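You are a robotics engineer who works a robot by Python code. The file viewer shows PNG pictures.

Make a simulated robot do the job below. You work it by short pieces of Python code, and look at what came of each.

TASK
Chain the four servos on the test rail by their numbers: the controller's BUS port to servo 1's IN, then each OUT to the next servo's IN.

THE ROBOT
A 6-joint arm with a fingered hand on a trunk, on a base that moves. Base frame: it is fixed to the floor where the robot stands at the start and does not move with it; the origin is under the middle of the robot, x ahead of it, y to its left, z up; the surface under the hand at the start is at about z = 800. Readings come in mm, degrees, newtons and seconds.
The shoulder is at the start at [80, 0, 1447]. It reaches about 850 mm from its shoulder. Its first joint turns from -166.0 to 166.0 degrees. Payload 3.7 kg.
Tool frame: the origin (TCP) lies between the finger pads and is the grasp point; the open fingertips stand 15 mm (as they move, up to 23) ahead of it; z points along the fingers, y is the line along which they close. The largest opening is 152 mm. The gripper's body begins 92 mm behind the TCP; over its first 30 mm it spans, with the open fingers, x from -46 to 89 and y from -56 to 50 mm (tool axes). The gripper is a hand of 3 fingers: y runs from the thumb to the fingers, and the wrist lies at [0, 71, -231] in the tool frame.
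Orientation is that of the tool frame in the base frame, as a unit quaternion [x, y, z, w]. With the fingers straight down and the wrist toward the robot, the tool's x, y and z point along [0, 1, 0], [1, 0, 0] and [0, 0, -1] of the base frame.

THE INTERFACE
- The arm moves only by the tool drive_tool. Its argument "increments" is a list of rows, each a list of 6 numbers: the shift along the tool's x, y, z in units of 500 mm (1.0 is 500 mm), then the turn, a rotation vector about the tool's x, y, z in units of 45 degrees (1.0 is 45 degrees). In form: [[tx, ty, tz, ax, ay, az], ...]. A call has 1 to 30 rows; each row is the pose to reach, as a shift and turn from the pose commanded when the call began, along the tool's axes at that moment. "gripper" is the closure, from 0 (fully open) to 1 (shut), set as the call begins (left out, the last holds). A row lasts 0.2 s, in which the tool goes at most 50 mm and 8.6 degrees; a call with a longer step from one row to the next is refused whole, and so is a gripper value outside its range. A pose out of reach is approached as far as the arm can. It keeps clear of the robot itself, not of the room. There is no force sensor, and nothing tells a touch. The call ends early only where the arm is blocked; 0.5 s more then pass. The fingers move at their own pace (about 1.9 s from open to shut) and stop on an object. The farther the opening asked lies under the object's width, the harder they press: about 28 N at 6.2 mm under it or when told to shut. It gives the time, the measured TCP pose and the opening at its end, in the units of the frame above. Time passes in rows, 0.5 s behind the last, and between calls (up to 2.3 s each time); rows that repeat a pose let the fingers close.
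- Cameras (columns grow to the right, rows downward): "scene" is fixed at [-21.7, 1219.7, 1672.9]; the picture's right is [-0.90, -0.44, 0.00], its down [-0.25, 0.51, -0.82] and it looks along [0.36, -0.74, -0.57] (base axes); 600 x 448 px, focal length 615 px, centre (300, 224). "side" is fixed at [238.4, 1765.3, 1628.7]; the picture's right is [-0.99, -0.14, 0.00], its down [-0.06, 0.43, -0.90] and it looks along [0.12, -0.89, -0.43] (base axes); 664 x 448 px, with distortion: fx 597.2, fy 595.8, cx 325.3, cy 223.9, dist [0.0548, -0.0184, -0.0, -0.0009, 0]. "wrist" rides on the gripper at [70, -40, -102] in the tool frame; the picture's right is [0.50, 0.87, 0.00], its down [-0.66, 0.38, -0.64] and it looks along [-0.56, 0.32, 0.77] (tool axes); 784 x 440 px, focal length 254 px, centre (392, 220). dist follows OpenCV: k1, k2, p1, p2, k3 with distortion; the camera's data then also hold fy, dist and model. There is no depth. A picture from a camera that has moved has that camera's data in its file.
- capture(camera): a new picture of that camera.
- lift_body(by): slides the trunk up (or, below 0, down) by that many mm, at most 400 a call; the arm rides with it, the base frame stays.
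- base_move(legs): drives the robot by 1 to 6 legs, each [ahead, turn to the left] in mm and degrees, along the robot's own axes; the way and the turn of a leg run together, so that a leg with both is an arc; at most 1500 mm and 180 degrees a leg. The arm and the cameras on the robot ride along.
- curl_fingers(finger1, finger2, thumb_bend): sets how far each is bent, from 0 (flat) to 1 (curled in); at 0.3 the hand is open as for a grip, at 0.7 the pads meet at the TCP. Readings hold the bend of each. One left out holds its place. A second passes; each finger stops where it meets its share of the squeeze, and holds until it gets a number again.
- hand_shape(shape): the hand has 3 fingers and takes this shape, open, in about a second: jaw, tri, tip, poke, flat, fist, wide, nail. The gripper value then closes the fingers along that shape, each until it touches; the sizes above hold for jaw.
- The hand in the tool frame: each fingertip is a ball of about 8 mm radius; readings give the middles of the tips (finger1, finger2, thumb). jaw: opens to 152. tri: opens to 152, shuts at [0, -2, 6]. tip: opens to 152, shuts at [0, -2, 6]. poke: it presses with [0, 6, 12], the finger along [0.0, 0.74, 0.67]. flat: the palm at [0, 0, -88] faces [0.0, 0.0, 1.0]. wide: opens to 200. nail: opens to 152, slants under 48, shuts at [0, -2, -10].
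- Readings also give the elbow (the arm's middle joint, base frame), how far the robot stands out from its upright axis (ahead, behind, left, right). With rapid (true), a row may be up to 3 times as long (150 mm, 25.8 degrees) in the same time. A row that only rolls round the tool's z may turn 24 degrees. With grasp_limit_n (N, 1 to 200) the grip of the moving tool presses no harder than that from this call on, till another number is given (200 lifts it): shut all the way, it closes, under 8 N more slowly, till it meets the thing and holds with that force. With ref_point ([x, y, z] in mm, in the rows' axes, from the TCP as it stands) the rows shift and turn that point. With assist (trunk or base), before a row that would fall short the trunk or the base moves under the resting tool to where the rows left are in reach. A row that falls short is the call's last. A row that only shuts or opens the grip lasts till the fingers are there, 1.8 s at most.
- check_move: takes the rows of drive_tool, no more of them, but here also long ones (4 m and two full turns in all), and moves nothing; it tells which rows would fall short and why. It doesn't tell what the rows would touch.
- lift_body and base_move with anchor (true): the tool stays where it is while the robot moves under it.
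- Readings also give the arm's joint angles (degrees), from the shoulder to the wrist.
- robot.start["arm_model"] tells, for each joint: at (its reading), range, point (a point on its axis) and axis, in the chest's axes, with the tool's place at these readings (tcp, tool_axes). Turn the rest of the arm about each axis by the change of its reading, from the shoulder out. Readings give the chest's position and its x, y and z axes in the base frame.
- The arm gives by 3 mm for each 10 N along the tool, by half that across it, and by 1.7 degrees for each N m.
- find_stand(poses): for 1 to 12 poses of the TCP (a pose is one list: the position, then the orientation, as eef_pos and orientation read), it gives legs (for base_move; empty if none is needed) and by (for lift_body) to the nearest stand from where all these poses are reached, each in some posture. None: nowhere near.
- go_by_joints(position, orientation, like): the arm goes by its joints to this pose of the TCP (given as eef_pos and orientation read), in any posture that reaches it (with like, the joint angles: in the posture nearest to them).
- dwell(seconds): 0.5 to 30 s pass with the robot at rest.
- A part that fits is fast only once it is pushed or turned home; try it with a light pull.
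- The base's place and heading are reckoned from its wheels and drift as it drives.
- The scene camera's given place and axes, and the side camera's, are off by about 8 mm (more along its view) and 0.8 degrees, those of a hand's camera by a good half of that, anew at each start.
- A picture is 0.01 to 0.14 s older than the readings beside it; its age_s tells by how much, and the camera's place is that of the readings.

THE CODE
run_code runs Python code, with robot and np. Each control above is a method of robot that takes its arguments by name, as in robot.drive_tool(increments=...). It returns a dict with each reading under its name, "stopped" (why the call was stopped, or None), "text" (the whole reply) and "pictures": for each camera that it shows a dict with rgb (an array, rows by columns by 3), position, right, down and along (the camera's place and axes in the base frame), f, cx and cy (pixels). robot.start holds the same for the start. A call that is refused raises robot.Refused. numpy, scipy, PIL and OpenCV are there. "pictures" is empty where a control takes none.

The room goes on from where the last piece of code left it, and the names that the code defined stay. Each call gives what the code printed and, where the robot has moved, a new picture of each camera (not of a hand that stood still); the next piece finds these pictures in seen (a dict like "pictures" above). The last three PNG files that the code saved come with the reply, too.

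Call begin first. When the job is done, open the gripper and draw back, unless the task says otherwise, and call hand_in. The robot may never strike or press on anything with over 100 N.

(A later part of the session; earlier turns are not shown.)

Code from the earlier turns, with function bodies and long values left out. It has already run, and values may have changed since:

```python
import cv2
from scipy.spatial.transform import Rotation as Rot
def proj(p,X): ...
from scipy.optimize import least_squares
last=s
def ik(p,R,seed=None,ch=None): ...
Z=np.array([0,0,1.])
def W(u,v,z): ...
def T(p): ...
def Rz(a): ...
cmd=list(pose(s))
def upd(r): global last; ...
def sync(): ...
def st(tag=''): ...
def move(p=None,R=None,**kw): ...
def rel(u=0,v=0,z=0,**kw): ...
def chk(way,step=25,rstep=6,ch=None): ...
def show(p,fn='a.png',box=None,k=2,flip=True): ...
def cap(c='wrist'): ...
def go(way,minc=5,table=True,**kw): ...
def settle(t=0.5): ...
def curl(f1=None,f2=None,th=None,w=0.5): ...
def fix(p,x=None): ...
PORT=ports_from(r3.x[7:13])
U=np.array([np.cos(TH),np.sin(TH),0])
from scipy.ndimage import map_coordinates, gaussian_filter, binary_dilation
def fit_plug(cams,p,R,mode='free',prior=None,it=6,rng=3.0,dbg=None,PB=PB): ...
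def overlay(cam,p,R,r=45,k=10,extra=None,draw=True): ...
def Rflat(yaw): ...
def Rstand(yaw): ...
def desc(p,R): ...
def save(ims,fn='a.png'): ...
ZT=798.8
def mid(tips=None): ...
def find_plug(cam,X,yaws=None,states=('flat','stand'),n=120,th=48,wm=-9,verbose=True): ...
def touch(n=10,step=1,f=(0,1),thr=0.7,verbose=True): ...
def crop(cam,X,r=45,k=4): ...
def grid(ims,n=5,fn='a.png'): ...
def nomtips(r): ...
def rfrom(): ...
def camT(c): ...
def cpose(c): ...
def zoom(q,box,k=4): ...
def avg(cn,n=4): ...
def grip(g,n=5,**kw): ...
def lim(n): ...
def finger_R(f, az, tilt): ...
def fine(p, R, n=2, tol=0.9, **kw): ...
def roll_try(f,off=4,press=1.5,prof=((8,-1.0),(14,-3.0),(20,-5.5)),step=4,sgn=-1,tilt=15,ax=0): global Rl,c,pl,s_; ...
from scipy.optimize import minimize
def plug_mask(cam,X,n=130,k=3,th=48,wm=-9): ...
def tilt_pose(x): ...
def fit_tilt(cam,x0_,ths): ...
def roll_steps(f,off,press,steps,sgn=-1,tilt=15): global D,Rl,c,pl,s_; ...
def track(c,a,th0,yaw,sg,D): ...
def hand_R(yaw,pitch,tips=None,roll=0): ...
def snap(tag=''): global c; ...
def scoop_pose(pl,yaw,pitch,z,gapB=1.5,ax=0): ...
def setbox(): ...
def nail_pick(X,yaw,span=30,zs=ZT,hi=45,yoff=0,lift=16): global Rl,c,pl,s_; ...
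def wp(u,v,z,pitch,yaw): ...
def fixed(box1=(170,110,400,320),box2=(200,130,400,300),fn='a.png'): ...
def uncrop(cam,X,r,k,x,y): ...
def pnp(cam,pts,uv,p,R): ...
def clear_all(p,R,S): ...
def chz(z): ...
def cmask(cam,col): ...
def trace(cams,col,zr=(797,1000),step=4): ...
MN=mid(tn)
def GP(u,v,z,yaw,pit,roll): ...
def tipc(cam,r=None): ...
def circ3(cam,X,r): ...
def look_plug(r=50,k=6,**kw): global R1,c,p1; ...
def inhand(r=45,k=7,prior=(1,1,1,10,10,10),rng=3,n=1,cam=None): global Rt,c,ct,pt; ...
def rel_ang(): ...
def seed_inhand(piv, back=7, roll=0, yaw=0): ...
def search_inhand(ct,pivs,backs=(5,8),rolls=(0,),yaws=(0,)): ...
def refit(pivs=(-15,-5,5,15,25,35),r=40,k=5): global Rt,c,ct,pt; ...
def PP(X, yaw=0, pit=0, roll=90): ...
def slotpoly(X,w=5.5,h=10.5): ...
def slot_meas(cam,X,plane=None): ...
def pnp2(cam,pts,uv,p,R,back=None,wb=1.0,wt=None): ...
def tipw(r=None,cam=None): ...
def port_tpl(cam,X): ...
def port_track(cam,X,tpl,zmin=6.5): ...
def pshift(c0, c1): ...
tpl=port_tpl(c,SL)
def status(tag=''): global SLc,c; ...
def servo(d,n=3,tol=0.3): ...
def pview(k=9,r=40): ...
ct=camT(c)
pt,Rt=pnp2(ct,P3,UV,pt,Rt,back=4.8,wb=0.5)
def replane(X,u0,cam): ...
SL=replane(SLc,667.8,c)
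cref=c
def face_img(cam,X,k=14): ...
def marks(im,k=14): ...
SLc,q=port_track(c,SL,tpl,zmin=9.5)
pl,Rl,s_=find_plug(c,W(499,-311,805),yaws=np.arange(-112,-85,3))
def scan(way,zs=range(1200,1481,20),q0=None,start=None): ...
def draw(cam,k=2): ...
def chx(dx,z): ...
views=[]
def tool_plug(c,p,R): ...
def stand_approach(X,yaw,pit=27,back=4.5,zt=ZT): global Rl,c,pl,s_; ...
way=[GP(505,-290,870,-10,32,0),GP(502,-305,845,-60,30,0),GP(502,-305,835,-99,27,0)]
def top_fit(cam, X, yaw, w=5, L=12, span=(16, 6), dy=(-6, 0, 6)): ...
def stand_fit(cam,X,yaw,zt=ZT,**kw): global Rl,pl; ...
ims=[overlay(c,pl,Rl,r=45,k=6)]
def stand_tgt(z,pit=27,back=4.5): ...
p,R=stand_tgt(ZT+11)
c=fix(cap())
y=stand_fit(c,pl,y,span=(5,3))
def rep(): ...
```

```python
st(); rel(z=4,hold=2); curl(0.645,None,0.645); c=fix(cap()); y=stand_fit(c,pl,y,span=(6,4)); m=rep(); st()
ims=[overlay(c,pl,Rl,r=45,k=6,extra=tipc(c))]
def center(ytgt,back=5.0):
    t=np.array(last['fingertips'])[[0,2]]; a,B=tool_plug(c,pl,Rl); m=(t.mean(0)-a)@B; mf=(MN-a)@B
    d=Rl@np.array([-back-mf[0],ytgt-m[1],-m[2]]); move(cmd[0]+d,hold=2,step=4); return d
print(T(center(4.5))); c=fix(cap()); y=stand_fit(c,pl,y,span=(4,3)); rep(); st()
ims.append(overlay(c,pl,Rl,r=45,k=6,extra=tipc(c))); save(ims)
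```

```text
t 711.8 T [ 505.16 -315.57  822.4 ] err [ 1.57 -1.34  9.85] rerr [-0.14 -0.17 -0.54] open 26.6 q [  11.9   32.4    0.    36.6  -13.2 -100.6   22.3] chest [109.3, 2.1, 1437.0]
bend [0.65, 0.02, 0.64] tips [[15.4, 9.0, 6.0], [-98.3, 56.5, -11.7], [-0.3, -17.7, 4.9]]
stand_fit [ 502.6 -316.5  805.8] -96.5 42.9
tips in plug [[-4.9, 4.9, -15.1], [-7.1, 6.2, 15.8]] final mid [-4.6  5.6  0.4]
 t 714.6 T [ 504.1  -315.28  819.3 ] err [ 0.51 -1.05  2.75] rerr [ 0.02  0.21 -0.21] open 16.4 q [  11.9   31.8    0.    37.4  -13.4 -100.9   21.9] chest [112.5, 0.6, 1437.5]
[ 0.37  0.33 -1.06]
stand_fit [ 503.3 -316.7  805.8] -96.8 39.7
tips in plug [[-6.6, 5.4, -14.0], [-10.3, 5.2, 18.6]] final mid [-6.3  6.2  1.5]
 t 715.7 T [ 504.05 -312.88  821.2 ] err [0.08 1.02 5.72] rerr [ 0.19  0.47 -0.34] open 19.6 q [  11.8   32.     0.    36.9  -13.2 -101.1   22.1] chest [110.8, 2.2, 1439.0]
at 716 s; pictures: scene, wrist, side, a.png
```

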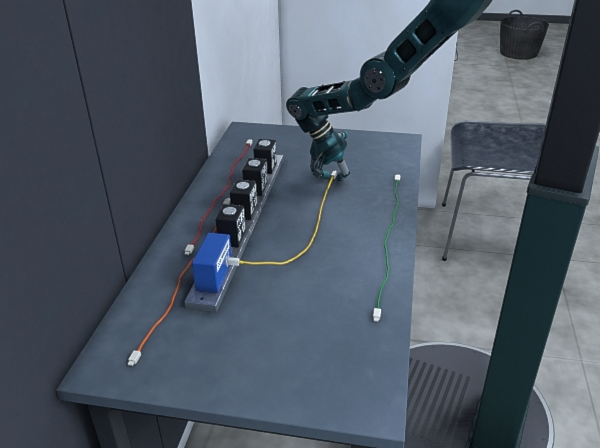

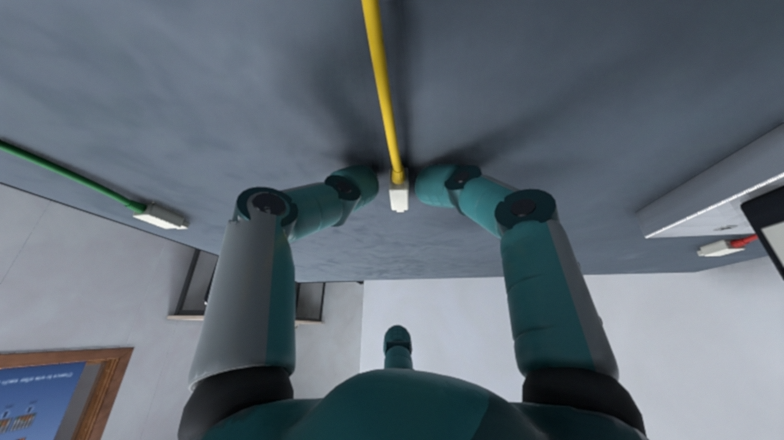

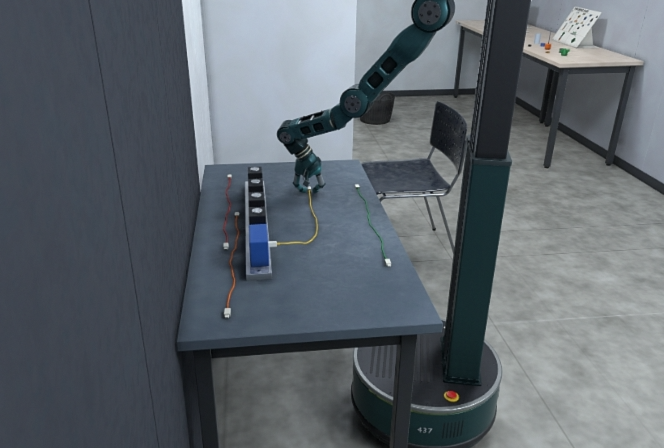

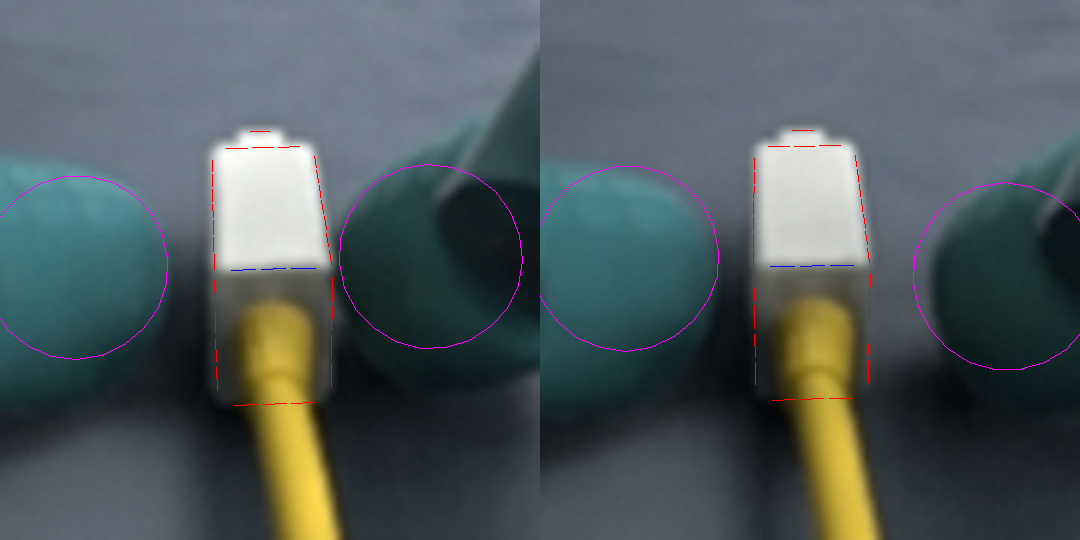

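```python
rel(z=3.8,hold=2); st(); c=fix(cap()); y=stand_fit(c,pl,y,span=(4,3)); rep()
ims=[overlay(c,pl,Rl,r=45,k=5,extra=tipc(c))]
lim(5); curl(0.76,None,0.683); c=fix(cap()); ims.append(crop(camT(c),MN,r=45,k=5)); print(last['opening']); st()
rel(z=12,step=6,hold=2); c=fix(cap()); ims.append(crop(camT(c),MN,r=45,k=5)); print(last['opening'],last['fingertips'])
save(ims)
```

```text
t 716.5 T [ 502.32 -313.85  821.8 ] err [-1.65  0.05  2.52] rerr [ 0.22  0.36 -0.32] open 20.8 q [  11.8   31.4    0.    38.6  -13.3 -101.8   21.8] chest [113.0, 1.3, 1438.3]
stand_fit [ 503.2 -315.2  805.8] -96.3 40.1
tips in plug [[-5.1, 4.3, -16.6], [-7.7, 4.0, 19.0]] final mid [-4.2  5.9  0.8]
bend [0.71, 0.02, 0.64] tips [[7.3, 4.2, 2.8], [-98.3, 56.5, -11.7], [0.2, -18.6, 6.5]]
9.6
 t 718.8 T [ 502.28 -313.63  821.1 ] err [-1.69  0.27  1.82] rerr [ 0.08  0.44 -0.33] open 9.6 q [  11.9   31.2    0.    38.7  -13.3 -101.7   21.8] chest [113.2, 1.0, 1438.4]
10.3 [[6.3, 3.8, 1.5], [-98.3, 56.5, -11.7], [0.0, -19.7, 5.6]]
at 720 s; pictures: scene, wrist, side, a.png
```

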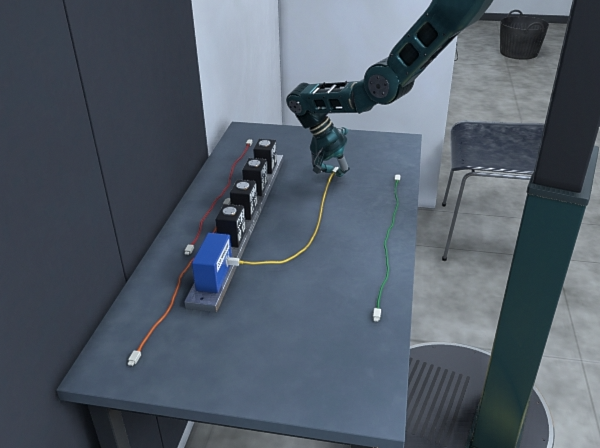

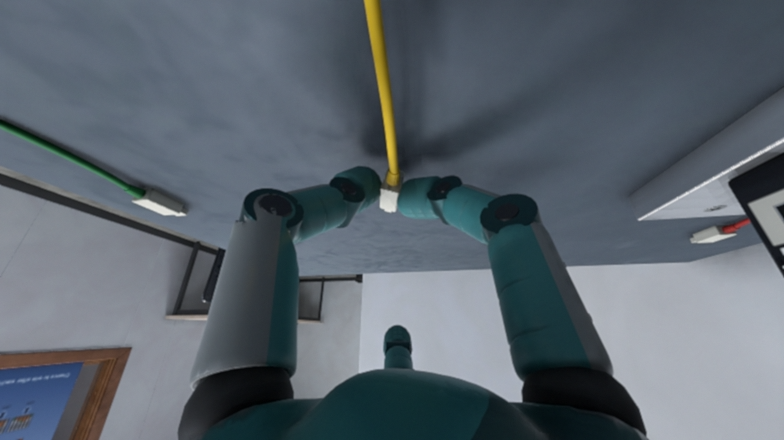

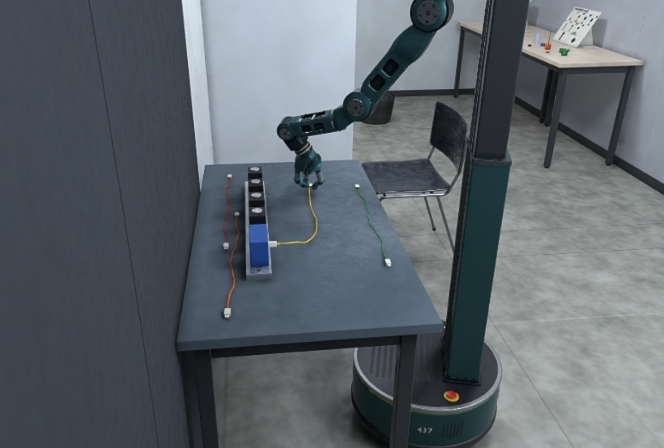

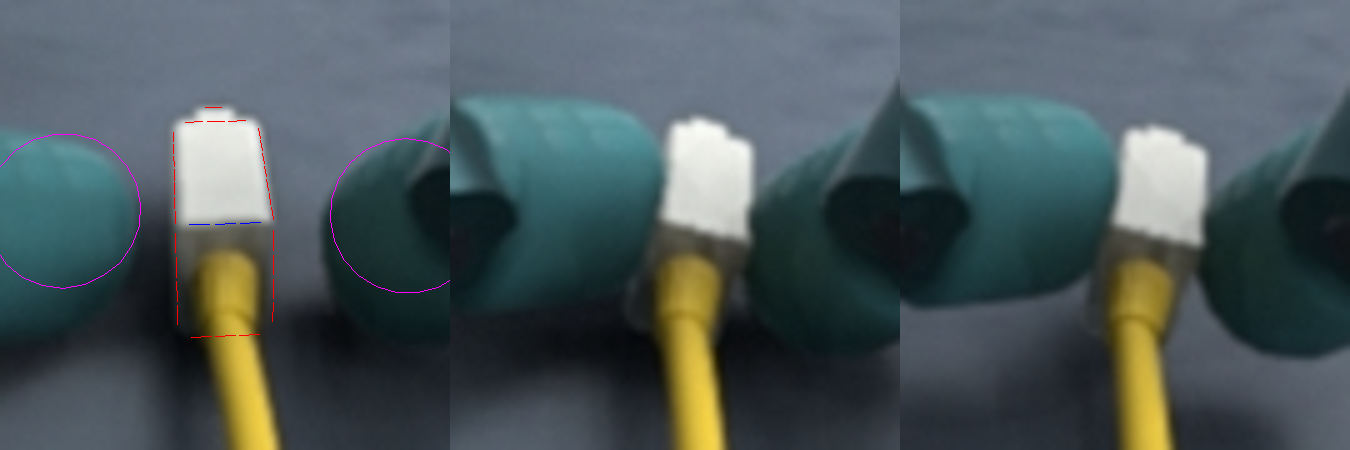

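```python
rel(z=-8,hold=1); ims=[]
for th in (0.66,0.675):
    curl(0.76,None,th); c=fix(cap()); ims.append(crop(camT(c),MN,r=45,k=6)); print(last['opening'])
ims.append(refit(pivs=(24,32),k=6,r=45))
save(ims)
```

```text
bend [0.71, 0.02, 0.67] tips [[6.3, 3.8, 1.5], [-98.3, 56.5, -11.7], [-0.3, -18.2, 7.7]]
8.3
bend [0.71, 0.02, 0.67] tips [[6.8, 4.0, 3.2], [-98.3, 56.5, -11.7], [-0.3, -15.8, 6.3]]
7.3
[(0.0, (24, 6, 0, 0)), (-2.6, (32, 6, 0, 0))]
inhand pt [-5.6 -1.3  2.9] world [ 498.7 -321.3  822.4] [-100.4   41.6   92.4] n 11 0.37 sd [0.3 0.9 0.3 1.3 1.6 1.5] tips [[-8.0, 1.4, -10.8], [-12.2, 0.1, 10.0]]
rel [-0.6 36.5 92.6] 7.3 [6.8, 4.0, 3.2] [-0.3, -15.8, 6.3]
at 723 s; pictures: scene, wrist, side, a.png
```

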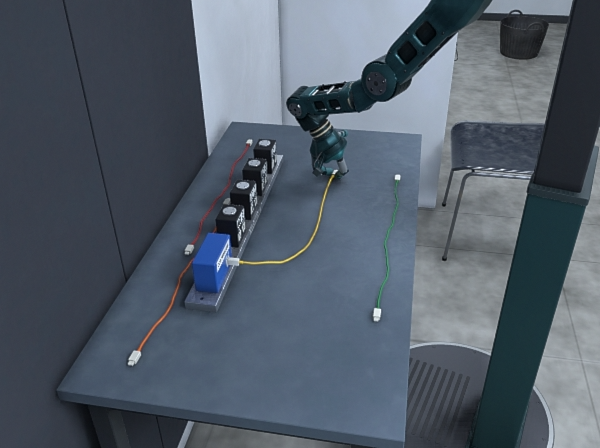

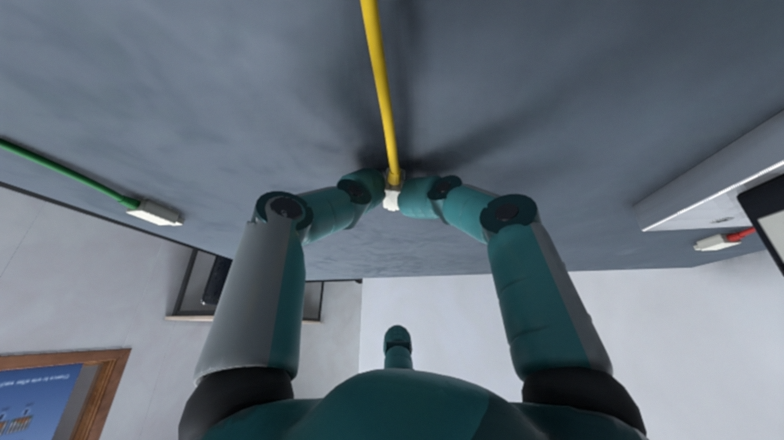

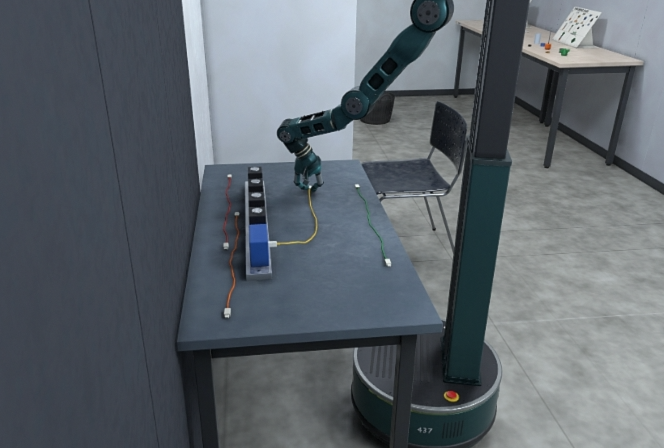

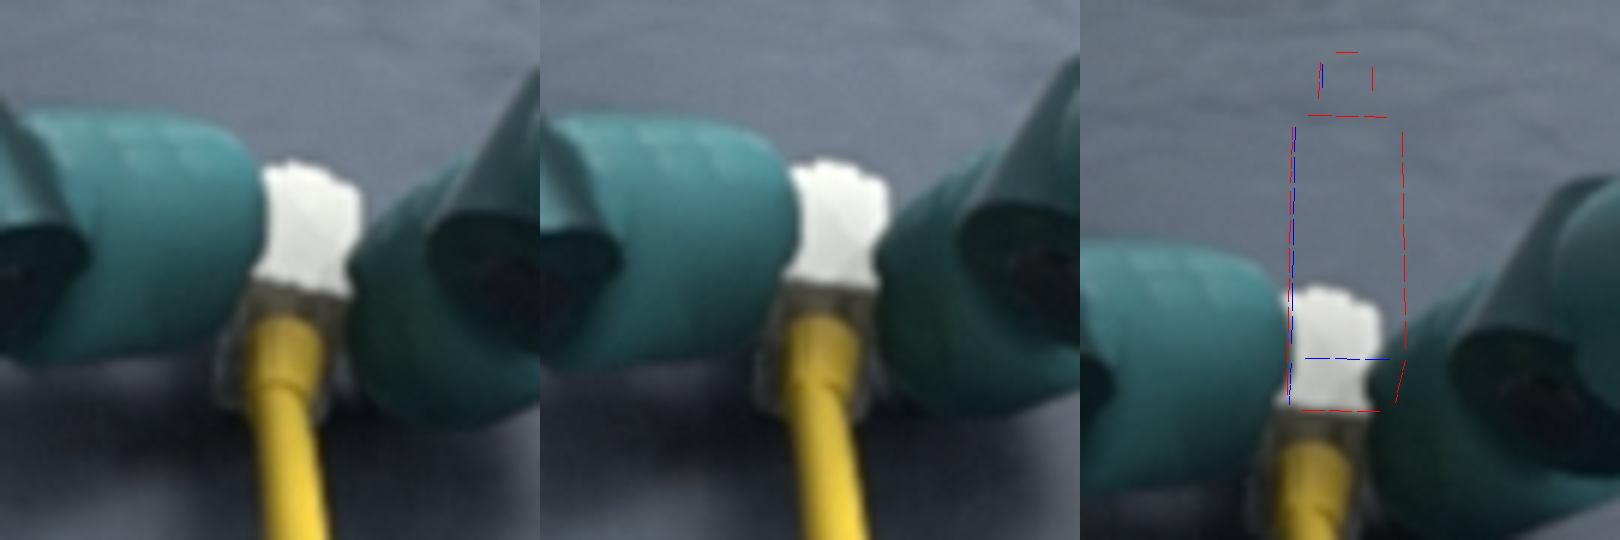

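```python
rel(z=-2.5,hold=2); st()
lim(3); curl(0.69,None,0.665,w=0); curl(0.665,None,0.66,w=0); lim(200); curl(0.645,None,0.645); rel(z=2,hold=2)
c=fix(cap()); y=stand_fit(c,pl,y,span=(8,6)); rep(); st()
save([overlay(c,pl,Rl,r=45,k=8,extra=tipc(c))])
```

```text
t 724.1 T [ 505.23 -315.7   822.6 ] err [ 1.26 -1.8   1.82] rerr [-0.09  0.17 -0.2 ] open 7.3 q [  11.8   30.9    0.    39.7  -13.4 -102.    21.7] chest [113.2, 1.2, 1437.1]
bend [0.69, 0.02, 0.66] tips [[10.1, 5.7, 2.4], [-98.3, 56.5, -11.7], [-0.2, -15.6, 5.2]]
bend [0.67, 0.02, 0.66] tips [[13.1, 8.3, 3.4], [-98.3, 56.5, -11.7], [-0.2, -15.6, 5.2]]
bend [0.64, 0.02, 0.64] tips [[15.9, 10.3, 6.0], [-98.3, 56.5, -11.7], [0.1, -19.5, 5.7]]
stand_fit [ 503.6 -318.1  805.8] -97.5 38.3
tips in plug [[-5.2, 7.9, -16.8], [-7.9, 7.8, 16.8]] final mid [-4.9  8.5  0.1]
 t 729.0 T [ 505.11 -315.77  822.7 ] err [ 1.14 -1.87 -0.08] rerr [-0.09  0.17 -0.2 ] open 19.5 q [  11.9   30.8    0.    40.4  -13.5 -102.6   21.4] chest [113.2, 1.2, 1437.1]
at 729 s; pictures: scene, wrist, side, a.png
```

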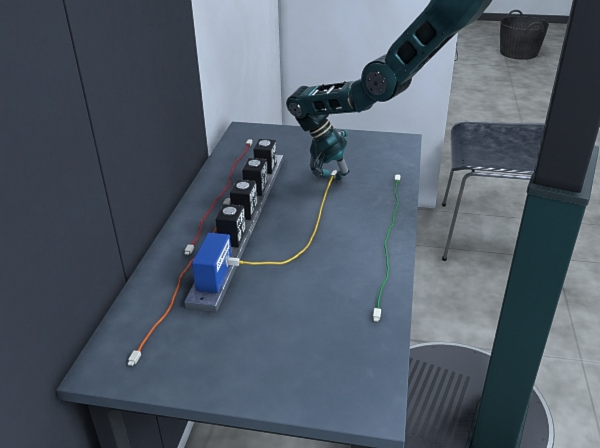

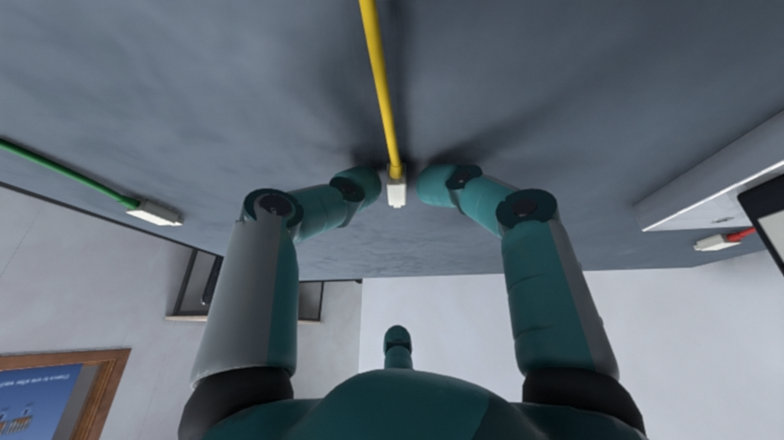

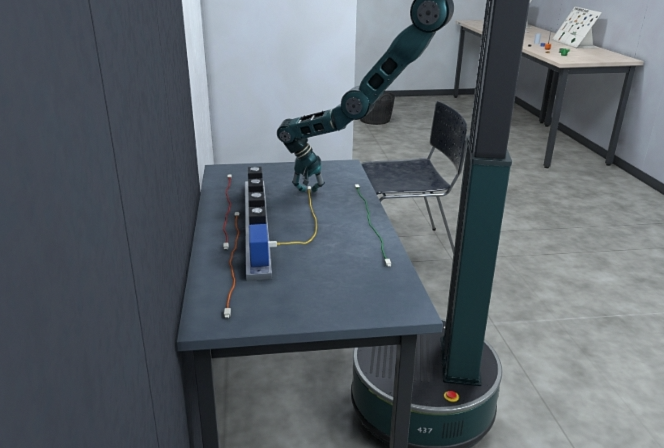

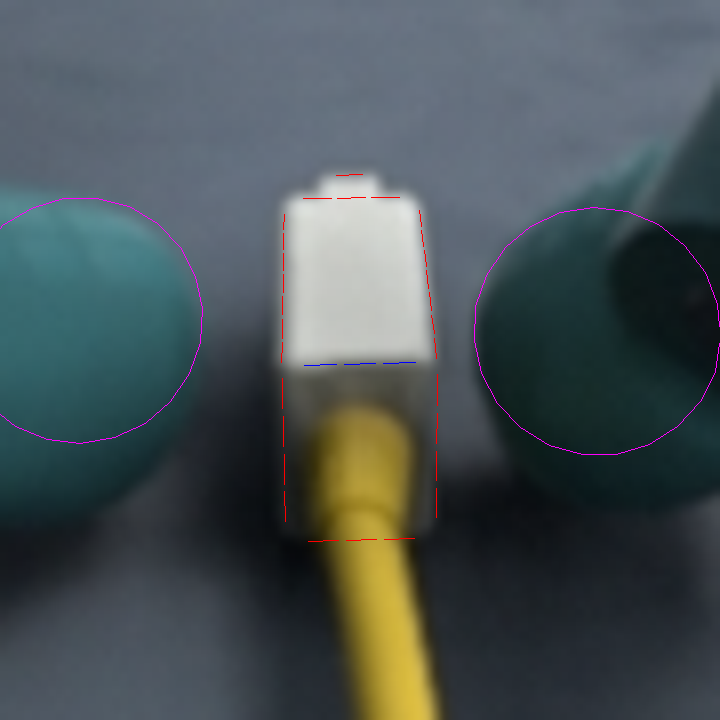

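```python
move(cmd[0]-Rl[:,0]*2+Z*0.5,hold=1); curl(0.668,None,0.666); ims=[crop(camT(cap()),MN,r=45,k=5)]
rel(z=-4.0,hold=2); st(); ims.append(crop(camT(cap()),MN,r=45,k=5))
lim(8); curl(0.69,None,0.683); print(last['opening']); ims.append(crop(camT(cap()),MN,r=45,k=5))
rel(z=12,step=6,hold=2); curl(0.76,None,None); print(last['opening']); ims.append(crop(camT(cap()),MN,r=45,k=5))
save(ims)
```

```text
bend [0.66, 0.02, 0.66] tips [[14.0, 8.0, 5.3], [-98.3, 56.5, -11.7], [-0.2, -15.1, 5.7]]
 t 732.0 T [ 503.91 -313.36  819.5 ] err [-0.32 -1.44  0.22] rerr [ 0.04  0.23 -0.12] open 12.4 q [  11.6   31.1    0.    38.8  -13.3 -101.5   22.1] chest [112.6, 1.4, 1437.1]
bend [0.67, 0.02, 0.68] tips [[9.9, 6.0, 8.4], [-98.3, 56.5, -11.7], [-0.3, -13.3, 7.2]]
7.4
bend [0.66, 0.02, 0.68] tips [[11.7, 7.1, 7.9], [-98.3, 56.5, -11.7], [-1.1, -12.2, 6.1]]
7.5
at 737 s; pictures: scene, wrist, side, a.png
```

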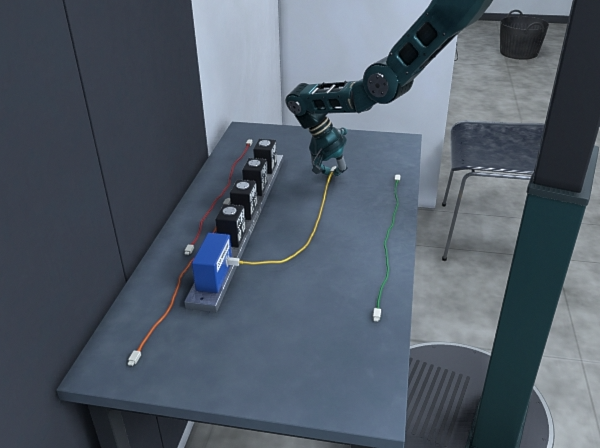

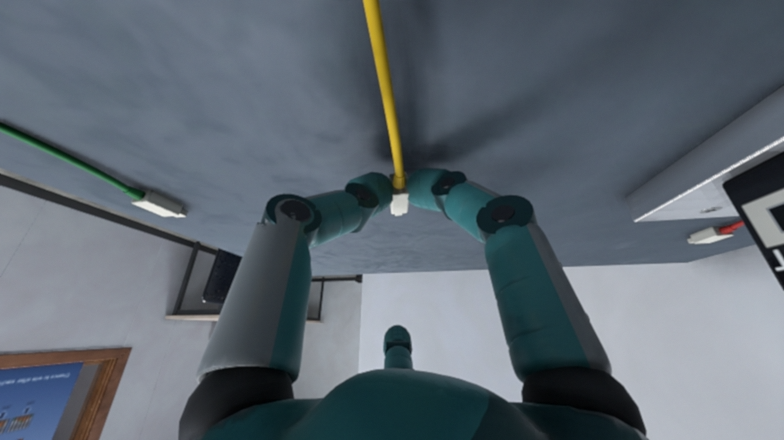

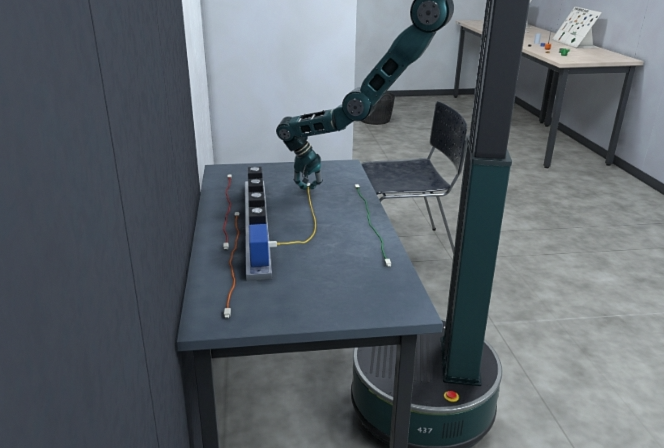

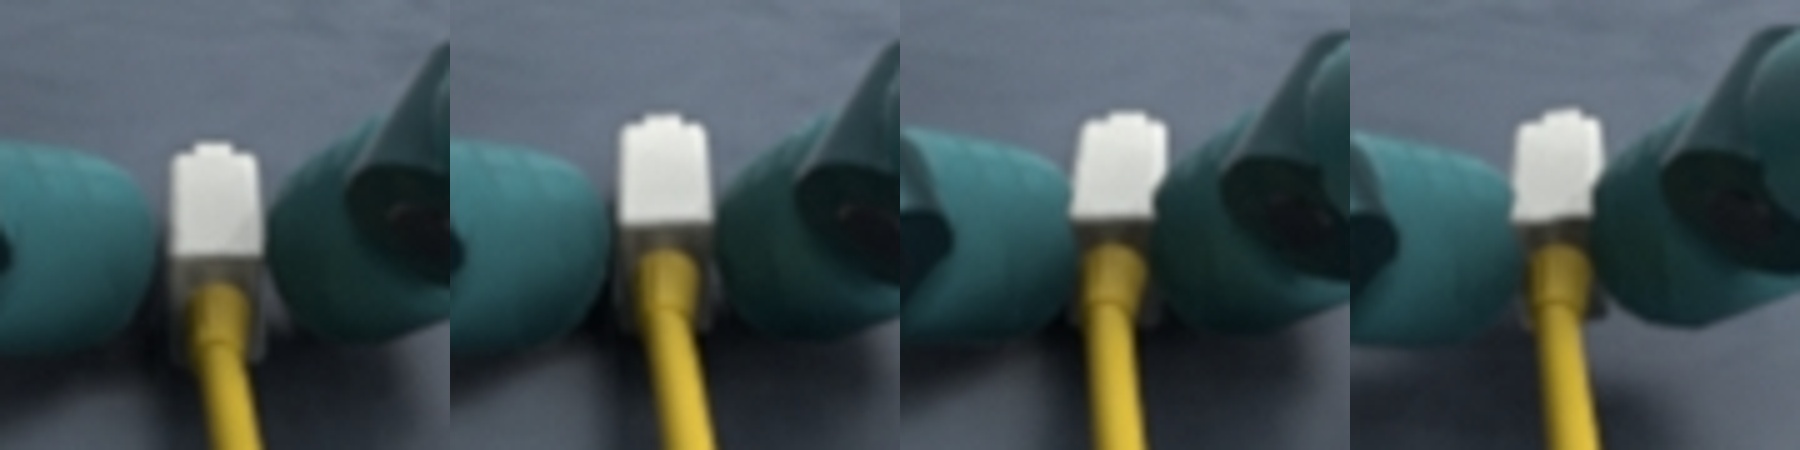

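```python
def hand_fit(cam,p,R,back=None,yy=None,it=5,rng=4.0,pp=(1.5,8)):
    # edges: top face sides (front part), front edge, nose edges, rear top edge; fingers masked out
    ct=camT(cam); im=cam['rgb'].astype(float); g=im.min(2)
    fin=((im[...,1]>1.22*im[...,0]+2)&(im[...,2]<1.33*im[...,1])&(im[...,1]>0.8*im[...,2])&((im[...,1]-im[...,0])>0.22*im[...,1])).astype(float)
    E=[]
    for s in (1,-1):
        for x in np.linspace(-9,10,10): E.append(((x,6.6,s*4.95),(1,0,0),(0,0,s),1,'s'))
        for z in (3.4,4.0): E.append(((11.6,6.85,s*z),(0,0,1),(1,0,0),1.0,'f'))
    for z in (-1.3,0,1.3): E.append(((19.8,4.8,z),(0,0,1),(1,0,0),1,'n'))
    for z in np.linspace(-3,3,5): E.append(((-11.8,6.6,z),(0,0,1),(-1,0,0),0.7,'r'))
    p0,R0=p.copy(),R.copy(); m=mid()
    for k in range(it):
        rr=max(1.2,rng*0.65**k); ms=[]
        for X,t,o,w,kind in E:
            X,t,o=map(np.array,(X,t,o)); a,b,cc=proj(ct,np.array([X,X+t,X+o])@R.T+p); t2=(b-a)/np.linalg.norm(b-a); n=np.array([-t2[1],t2[0]]); n*=np.sign(n@(cc-a))
            ss=np.arange(-rr-1,rr+1.01,0.2); P=a+ss[:,None]*n-0.5
            pr=gaussian_filter(map_coordinates(g,[P[:,1],P[:,0]],order=3,prefilter=False),1.5); d=-np.gradient(pr)*5
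            i=5+int(np.argmax(d[5:-5]))
            if i in(5,len(d)-6) or d[i]<6: continue
            if kind=='s' and map_coordinates(fin,[P[i:i+9,1],P[i:i+9,0]],order=0).max()>0: continue
            off=ss[i]+0.1*(d[i-1]-d[i+1])/(d[i-1]-2*d[i]+d[i+1]-1e-9); ms.append((X,a+off*n,n,w,kind))
        def ap(x): return p+x[:3],R@Rot.from_rotvec(np.radians(x[3:])).as_matrix()
        def f(x):
            a,B=ap(x); o=[(proj(ct,B@X+a)[0]-q)@n*w/0.25 for X,q,n,w,_ in ms]; mm=(m-a)@B
            return np.r_[o,(mm[0]+back)/pp[0],np.degrees(Rot.from_matrix(R0.T@B).as_rotvec())/pp[1]]
        r=least_squares(f,np.zeros(6),loss='soft_l1',f_scale=1.5); p,R=ap(r.x)
    return p,R,dict(n={k:sum(q[4]==k for q in ms) for k in 'sfnr'},rms=round(float(np.sqrt(np.mean(r.fun[:-4]**2))*0.25),2))
def hfit(piv=27,back=7,yy=3.5,seed=True,r=32,k=12,n=3):
    global pt,Rt,c,ct,cref
    c=fix(avg('wrist',n)); ct=camT(c); res=[]
    seeds=[(pt,Rt)] if not seed else []
    for dy in ((-2.5,0,2.5) if seed else ()):
        p,R=seed_inhand(piv,back); seeds.append((p-R[:,1]*(yy+dy),R))
    for p,R in seeds:
        a,B,inf=hand_fit(c,p,R,back); res.append((sum(min(v,5) for v in inf['n'].values())-15*inf['rms'],a,B,inf))
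    _,pt,Rt,inf=max(res,key=lambda x:x[0]); cref=c
    print('hfit',pt.round(1),rel_ang(),inf,'tips',((np.array(last['fingertips'])[[0,2]]-pt)@Rt).round(1).tolist())
    return np.hstack([overlay(ct,pt,Rt,r=r,k=k),overlay(ct,pt,Rt,r=r,k=k,draw=False)])
lim(15); curl(0.76,None,0.684); print(last['opening'])
way=[GP(510,-285,835,-70,27,0),GP(530,-200,845,-35,28,0),GP(555,-100,850,-10,28,0),GP(565,-60,852,0,28,0)]
chk(way); go(way,step=15,rstep=5); settle(); save([hfit()])
```

```text
bend [0.67, 0.02, 0.68] tips [[11.7, 6.9, 7.5], [-98.3, 56.5, -11.7], [-0.6, -11.2, 6.4]]
6.6
chk worst 0.0 margin 6.2 end [-25.3    1.91   0.    92.13 -34.28 -94.49 -44.23]
hfit [ 2.8  0.8 13.6] [ 7.1 -5.1 95.7] {'n': {'s': 4, 'f': 2, 'n': 2, 'r': 3}, 'rms': 0.3} tips [[-5.7, 2.4, -10.8], [-7.5, 6.0, 10.8]]
at 744 s; pictures: scene, wrist, side, a.png
```

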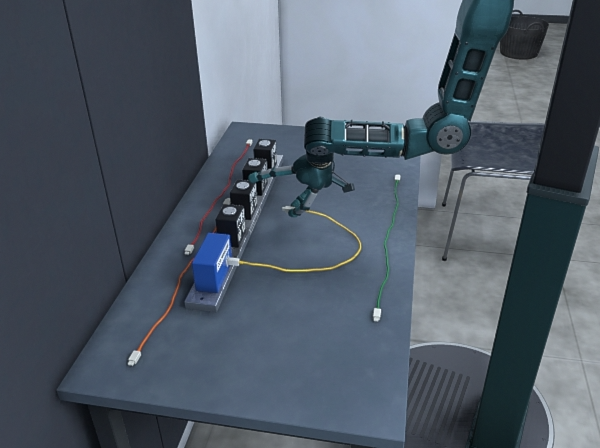

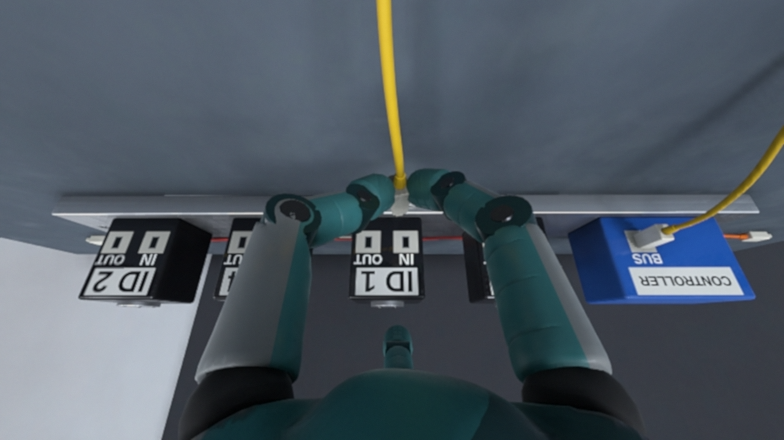

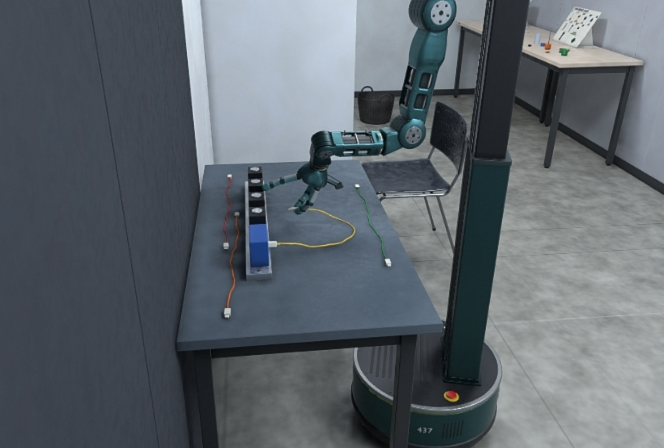

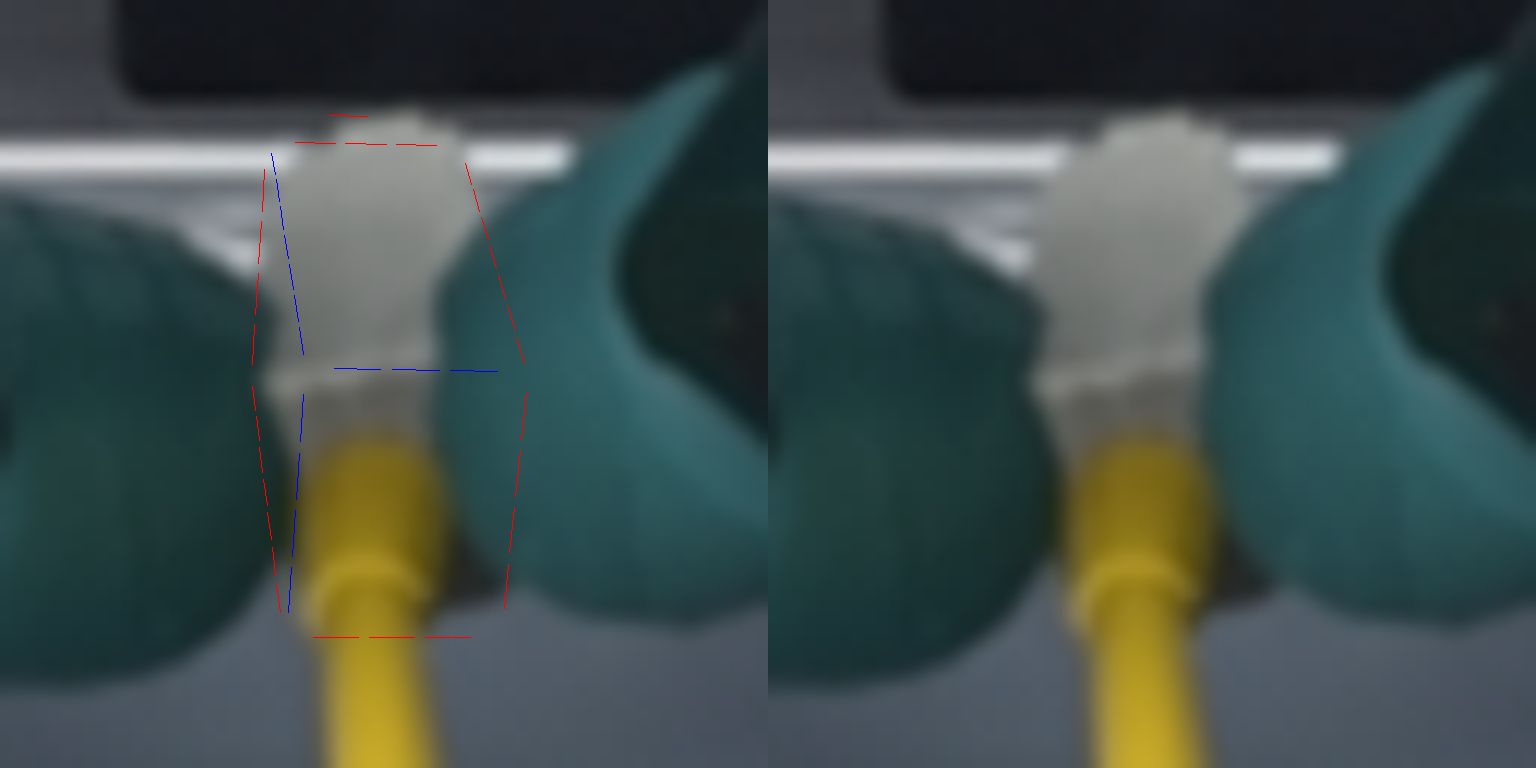

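```python
go([GP(550,-60,835,0,28,0)]); settle(); save([hfit()])
```

```text
hfit [ 4.7 -1.5  9.7] [ 2.  -6.  80.1] {'n': {'s': 10, 'f': 4, 'n': 3, 'r': 5}, 'rms': 0.26} tips [[-2.3, 3.0, -10.5], [-2.1, 0.8, 11.3]]
at 746 s; pictures: scene, wrist, side, a.png
```

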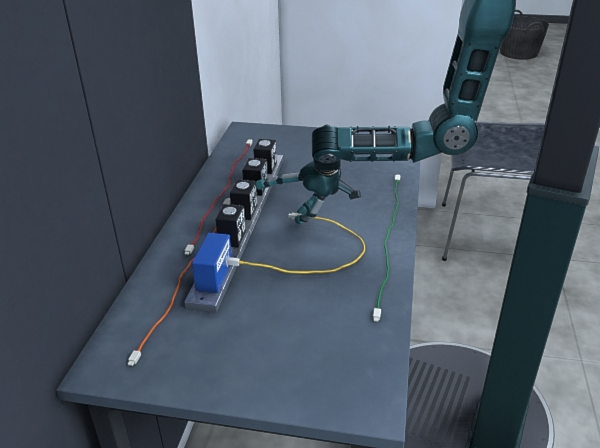

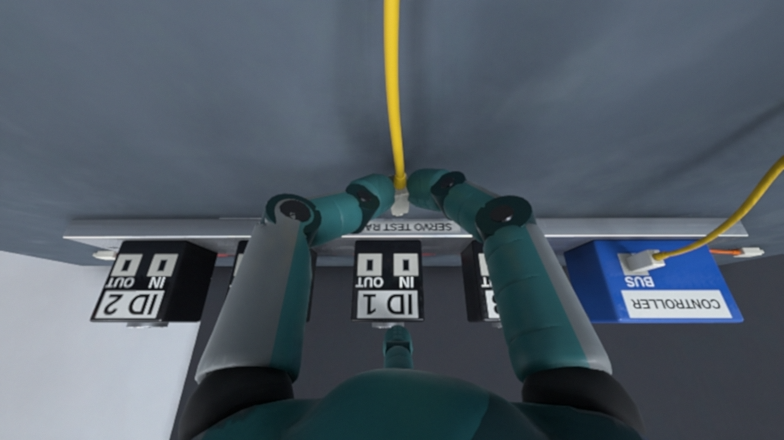

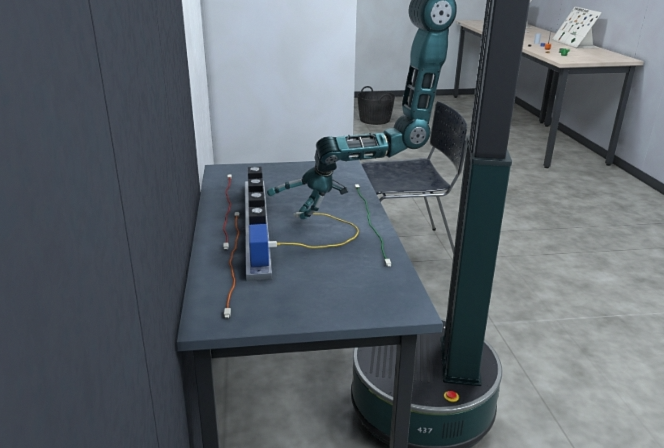

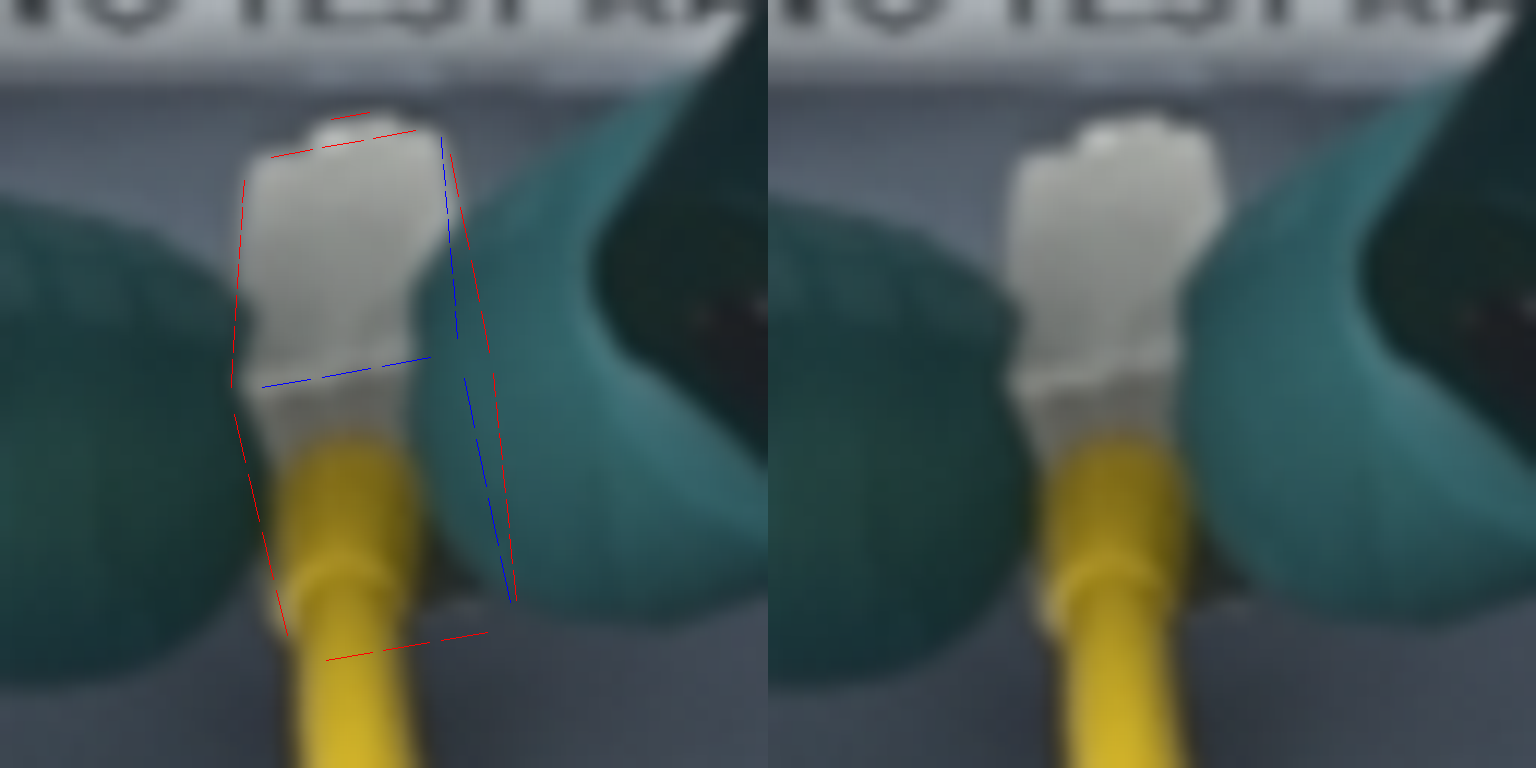

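```python
hand_fit.__defaults__=(None,None,5,4.0,(0.25,8))
im=hfit(back=7,piv=27)
def pre(port,d=22):
    global SL,tpl,c,SLc
    go([PP(PORT[port]-45*U+6*Z),PP(PORT[port]-d*U)],minc=4,step=12); settle(); c=fix(avg('wrist',2))
    SL,uv=slot_meas(c,PORT[port]+1.3*U); tpl=port_tpl(c,SL); SLc=SL; print('slot',T(SL),'tip',T(tipw(cam=c)),last['joint angles'])
pre('1in'); save([im],'b.png'); show(c,'c.png',k=2); save([pview(k=10,r=45)])
```

```text
hfit [ 2.3  0.5 14. ] [ 1.  -4.9 81.6] {'n': {'s': 10, 'f': 4, 'n': 3, 'r': 5}, 'rms': 0.38} tips [[-7.1, 5.0, -9.8], [-6.6, 3.5, 12.1]]
slot [667.8  -53.29 845.13] tip [645.34 -55.26 842.37] [-19.1, 11.2, 0.0, 81.1, -25.6, -90.8, -47.7]
at 748 s; pictures: scene, wrist, side, b.png, c.png, a.png
```

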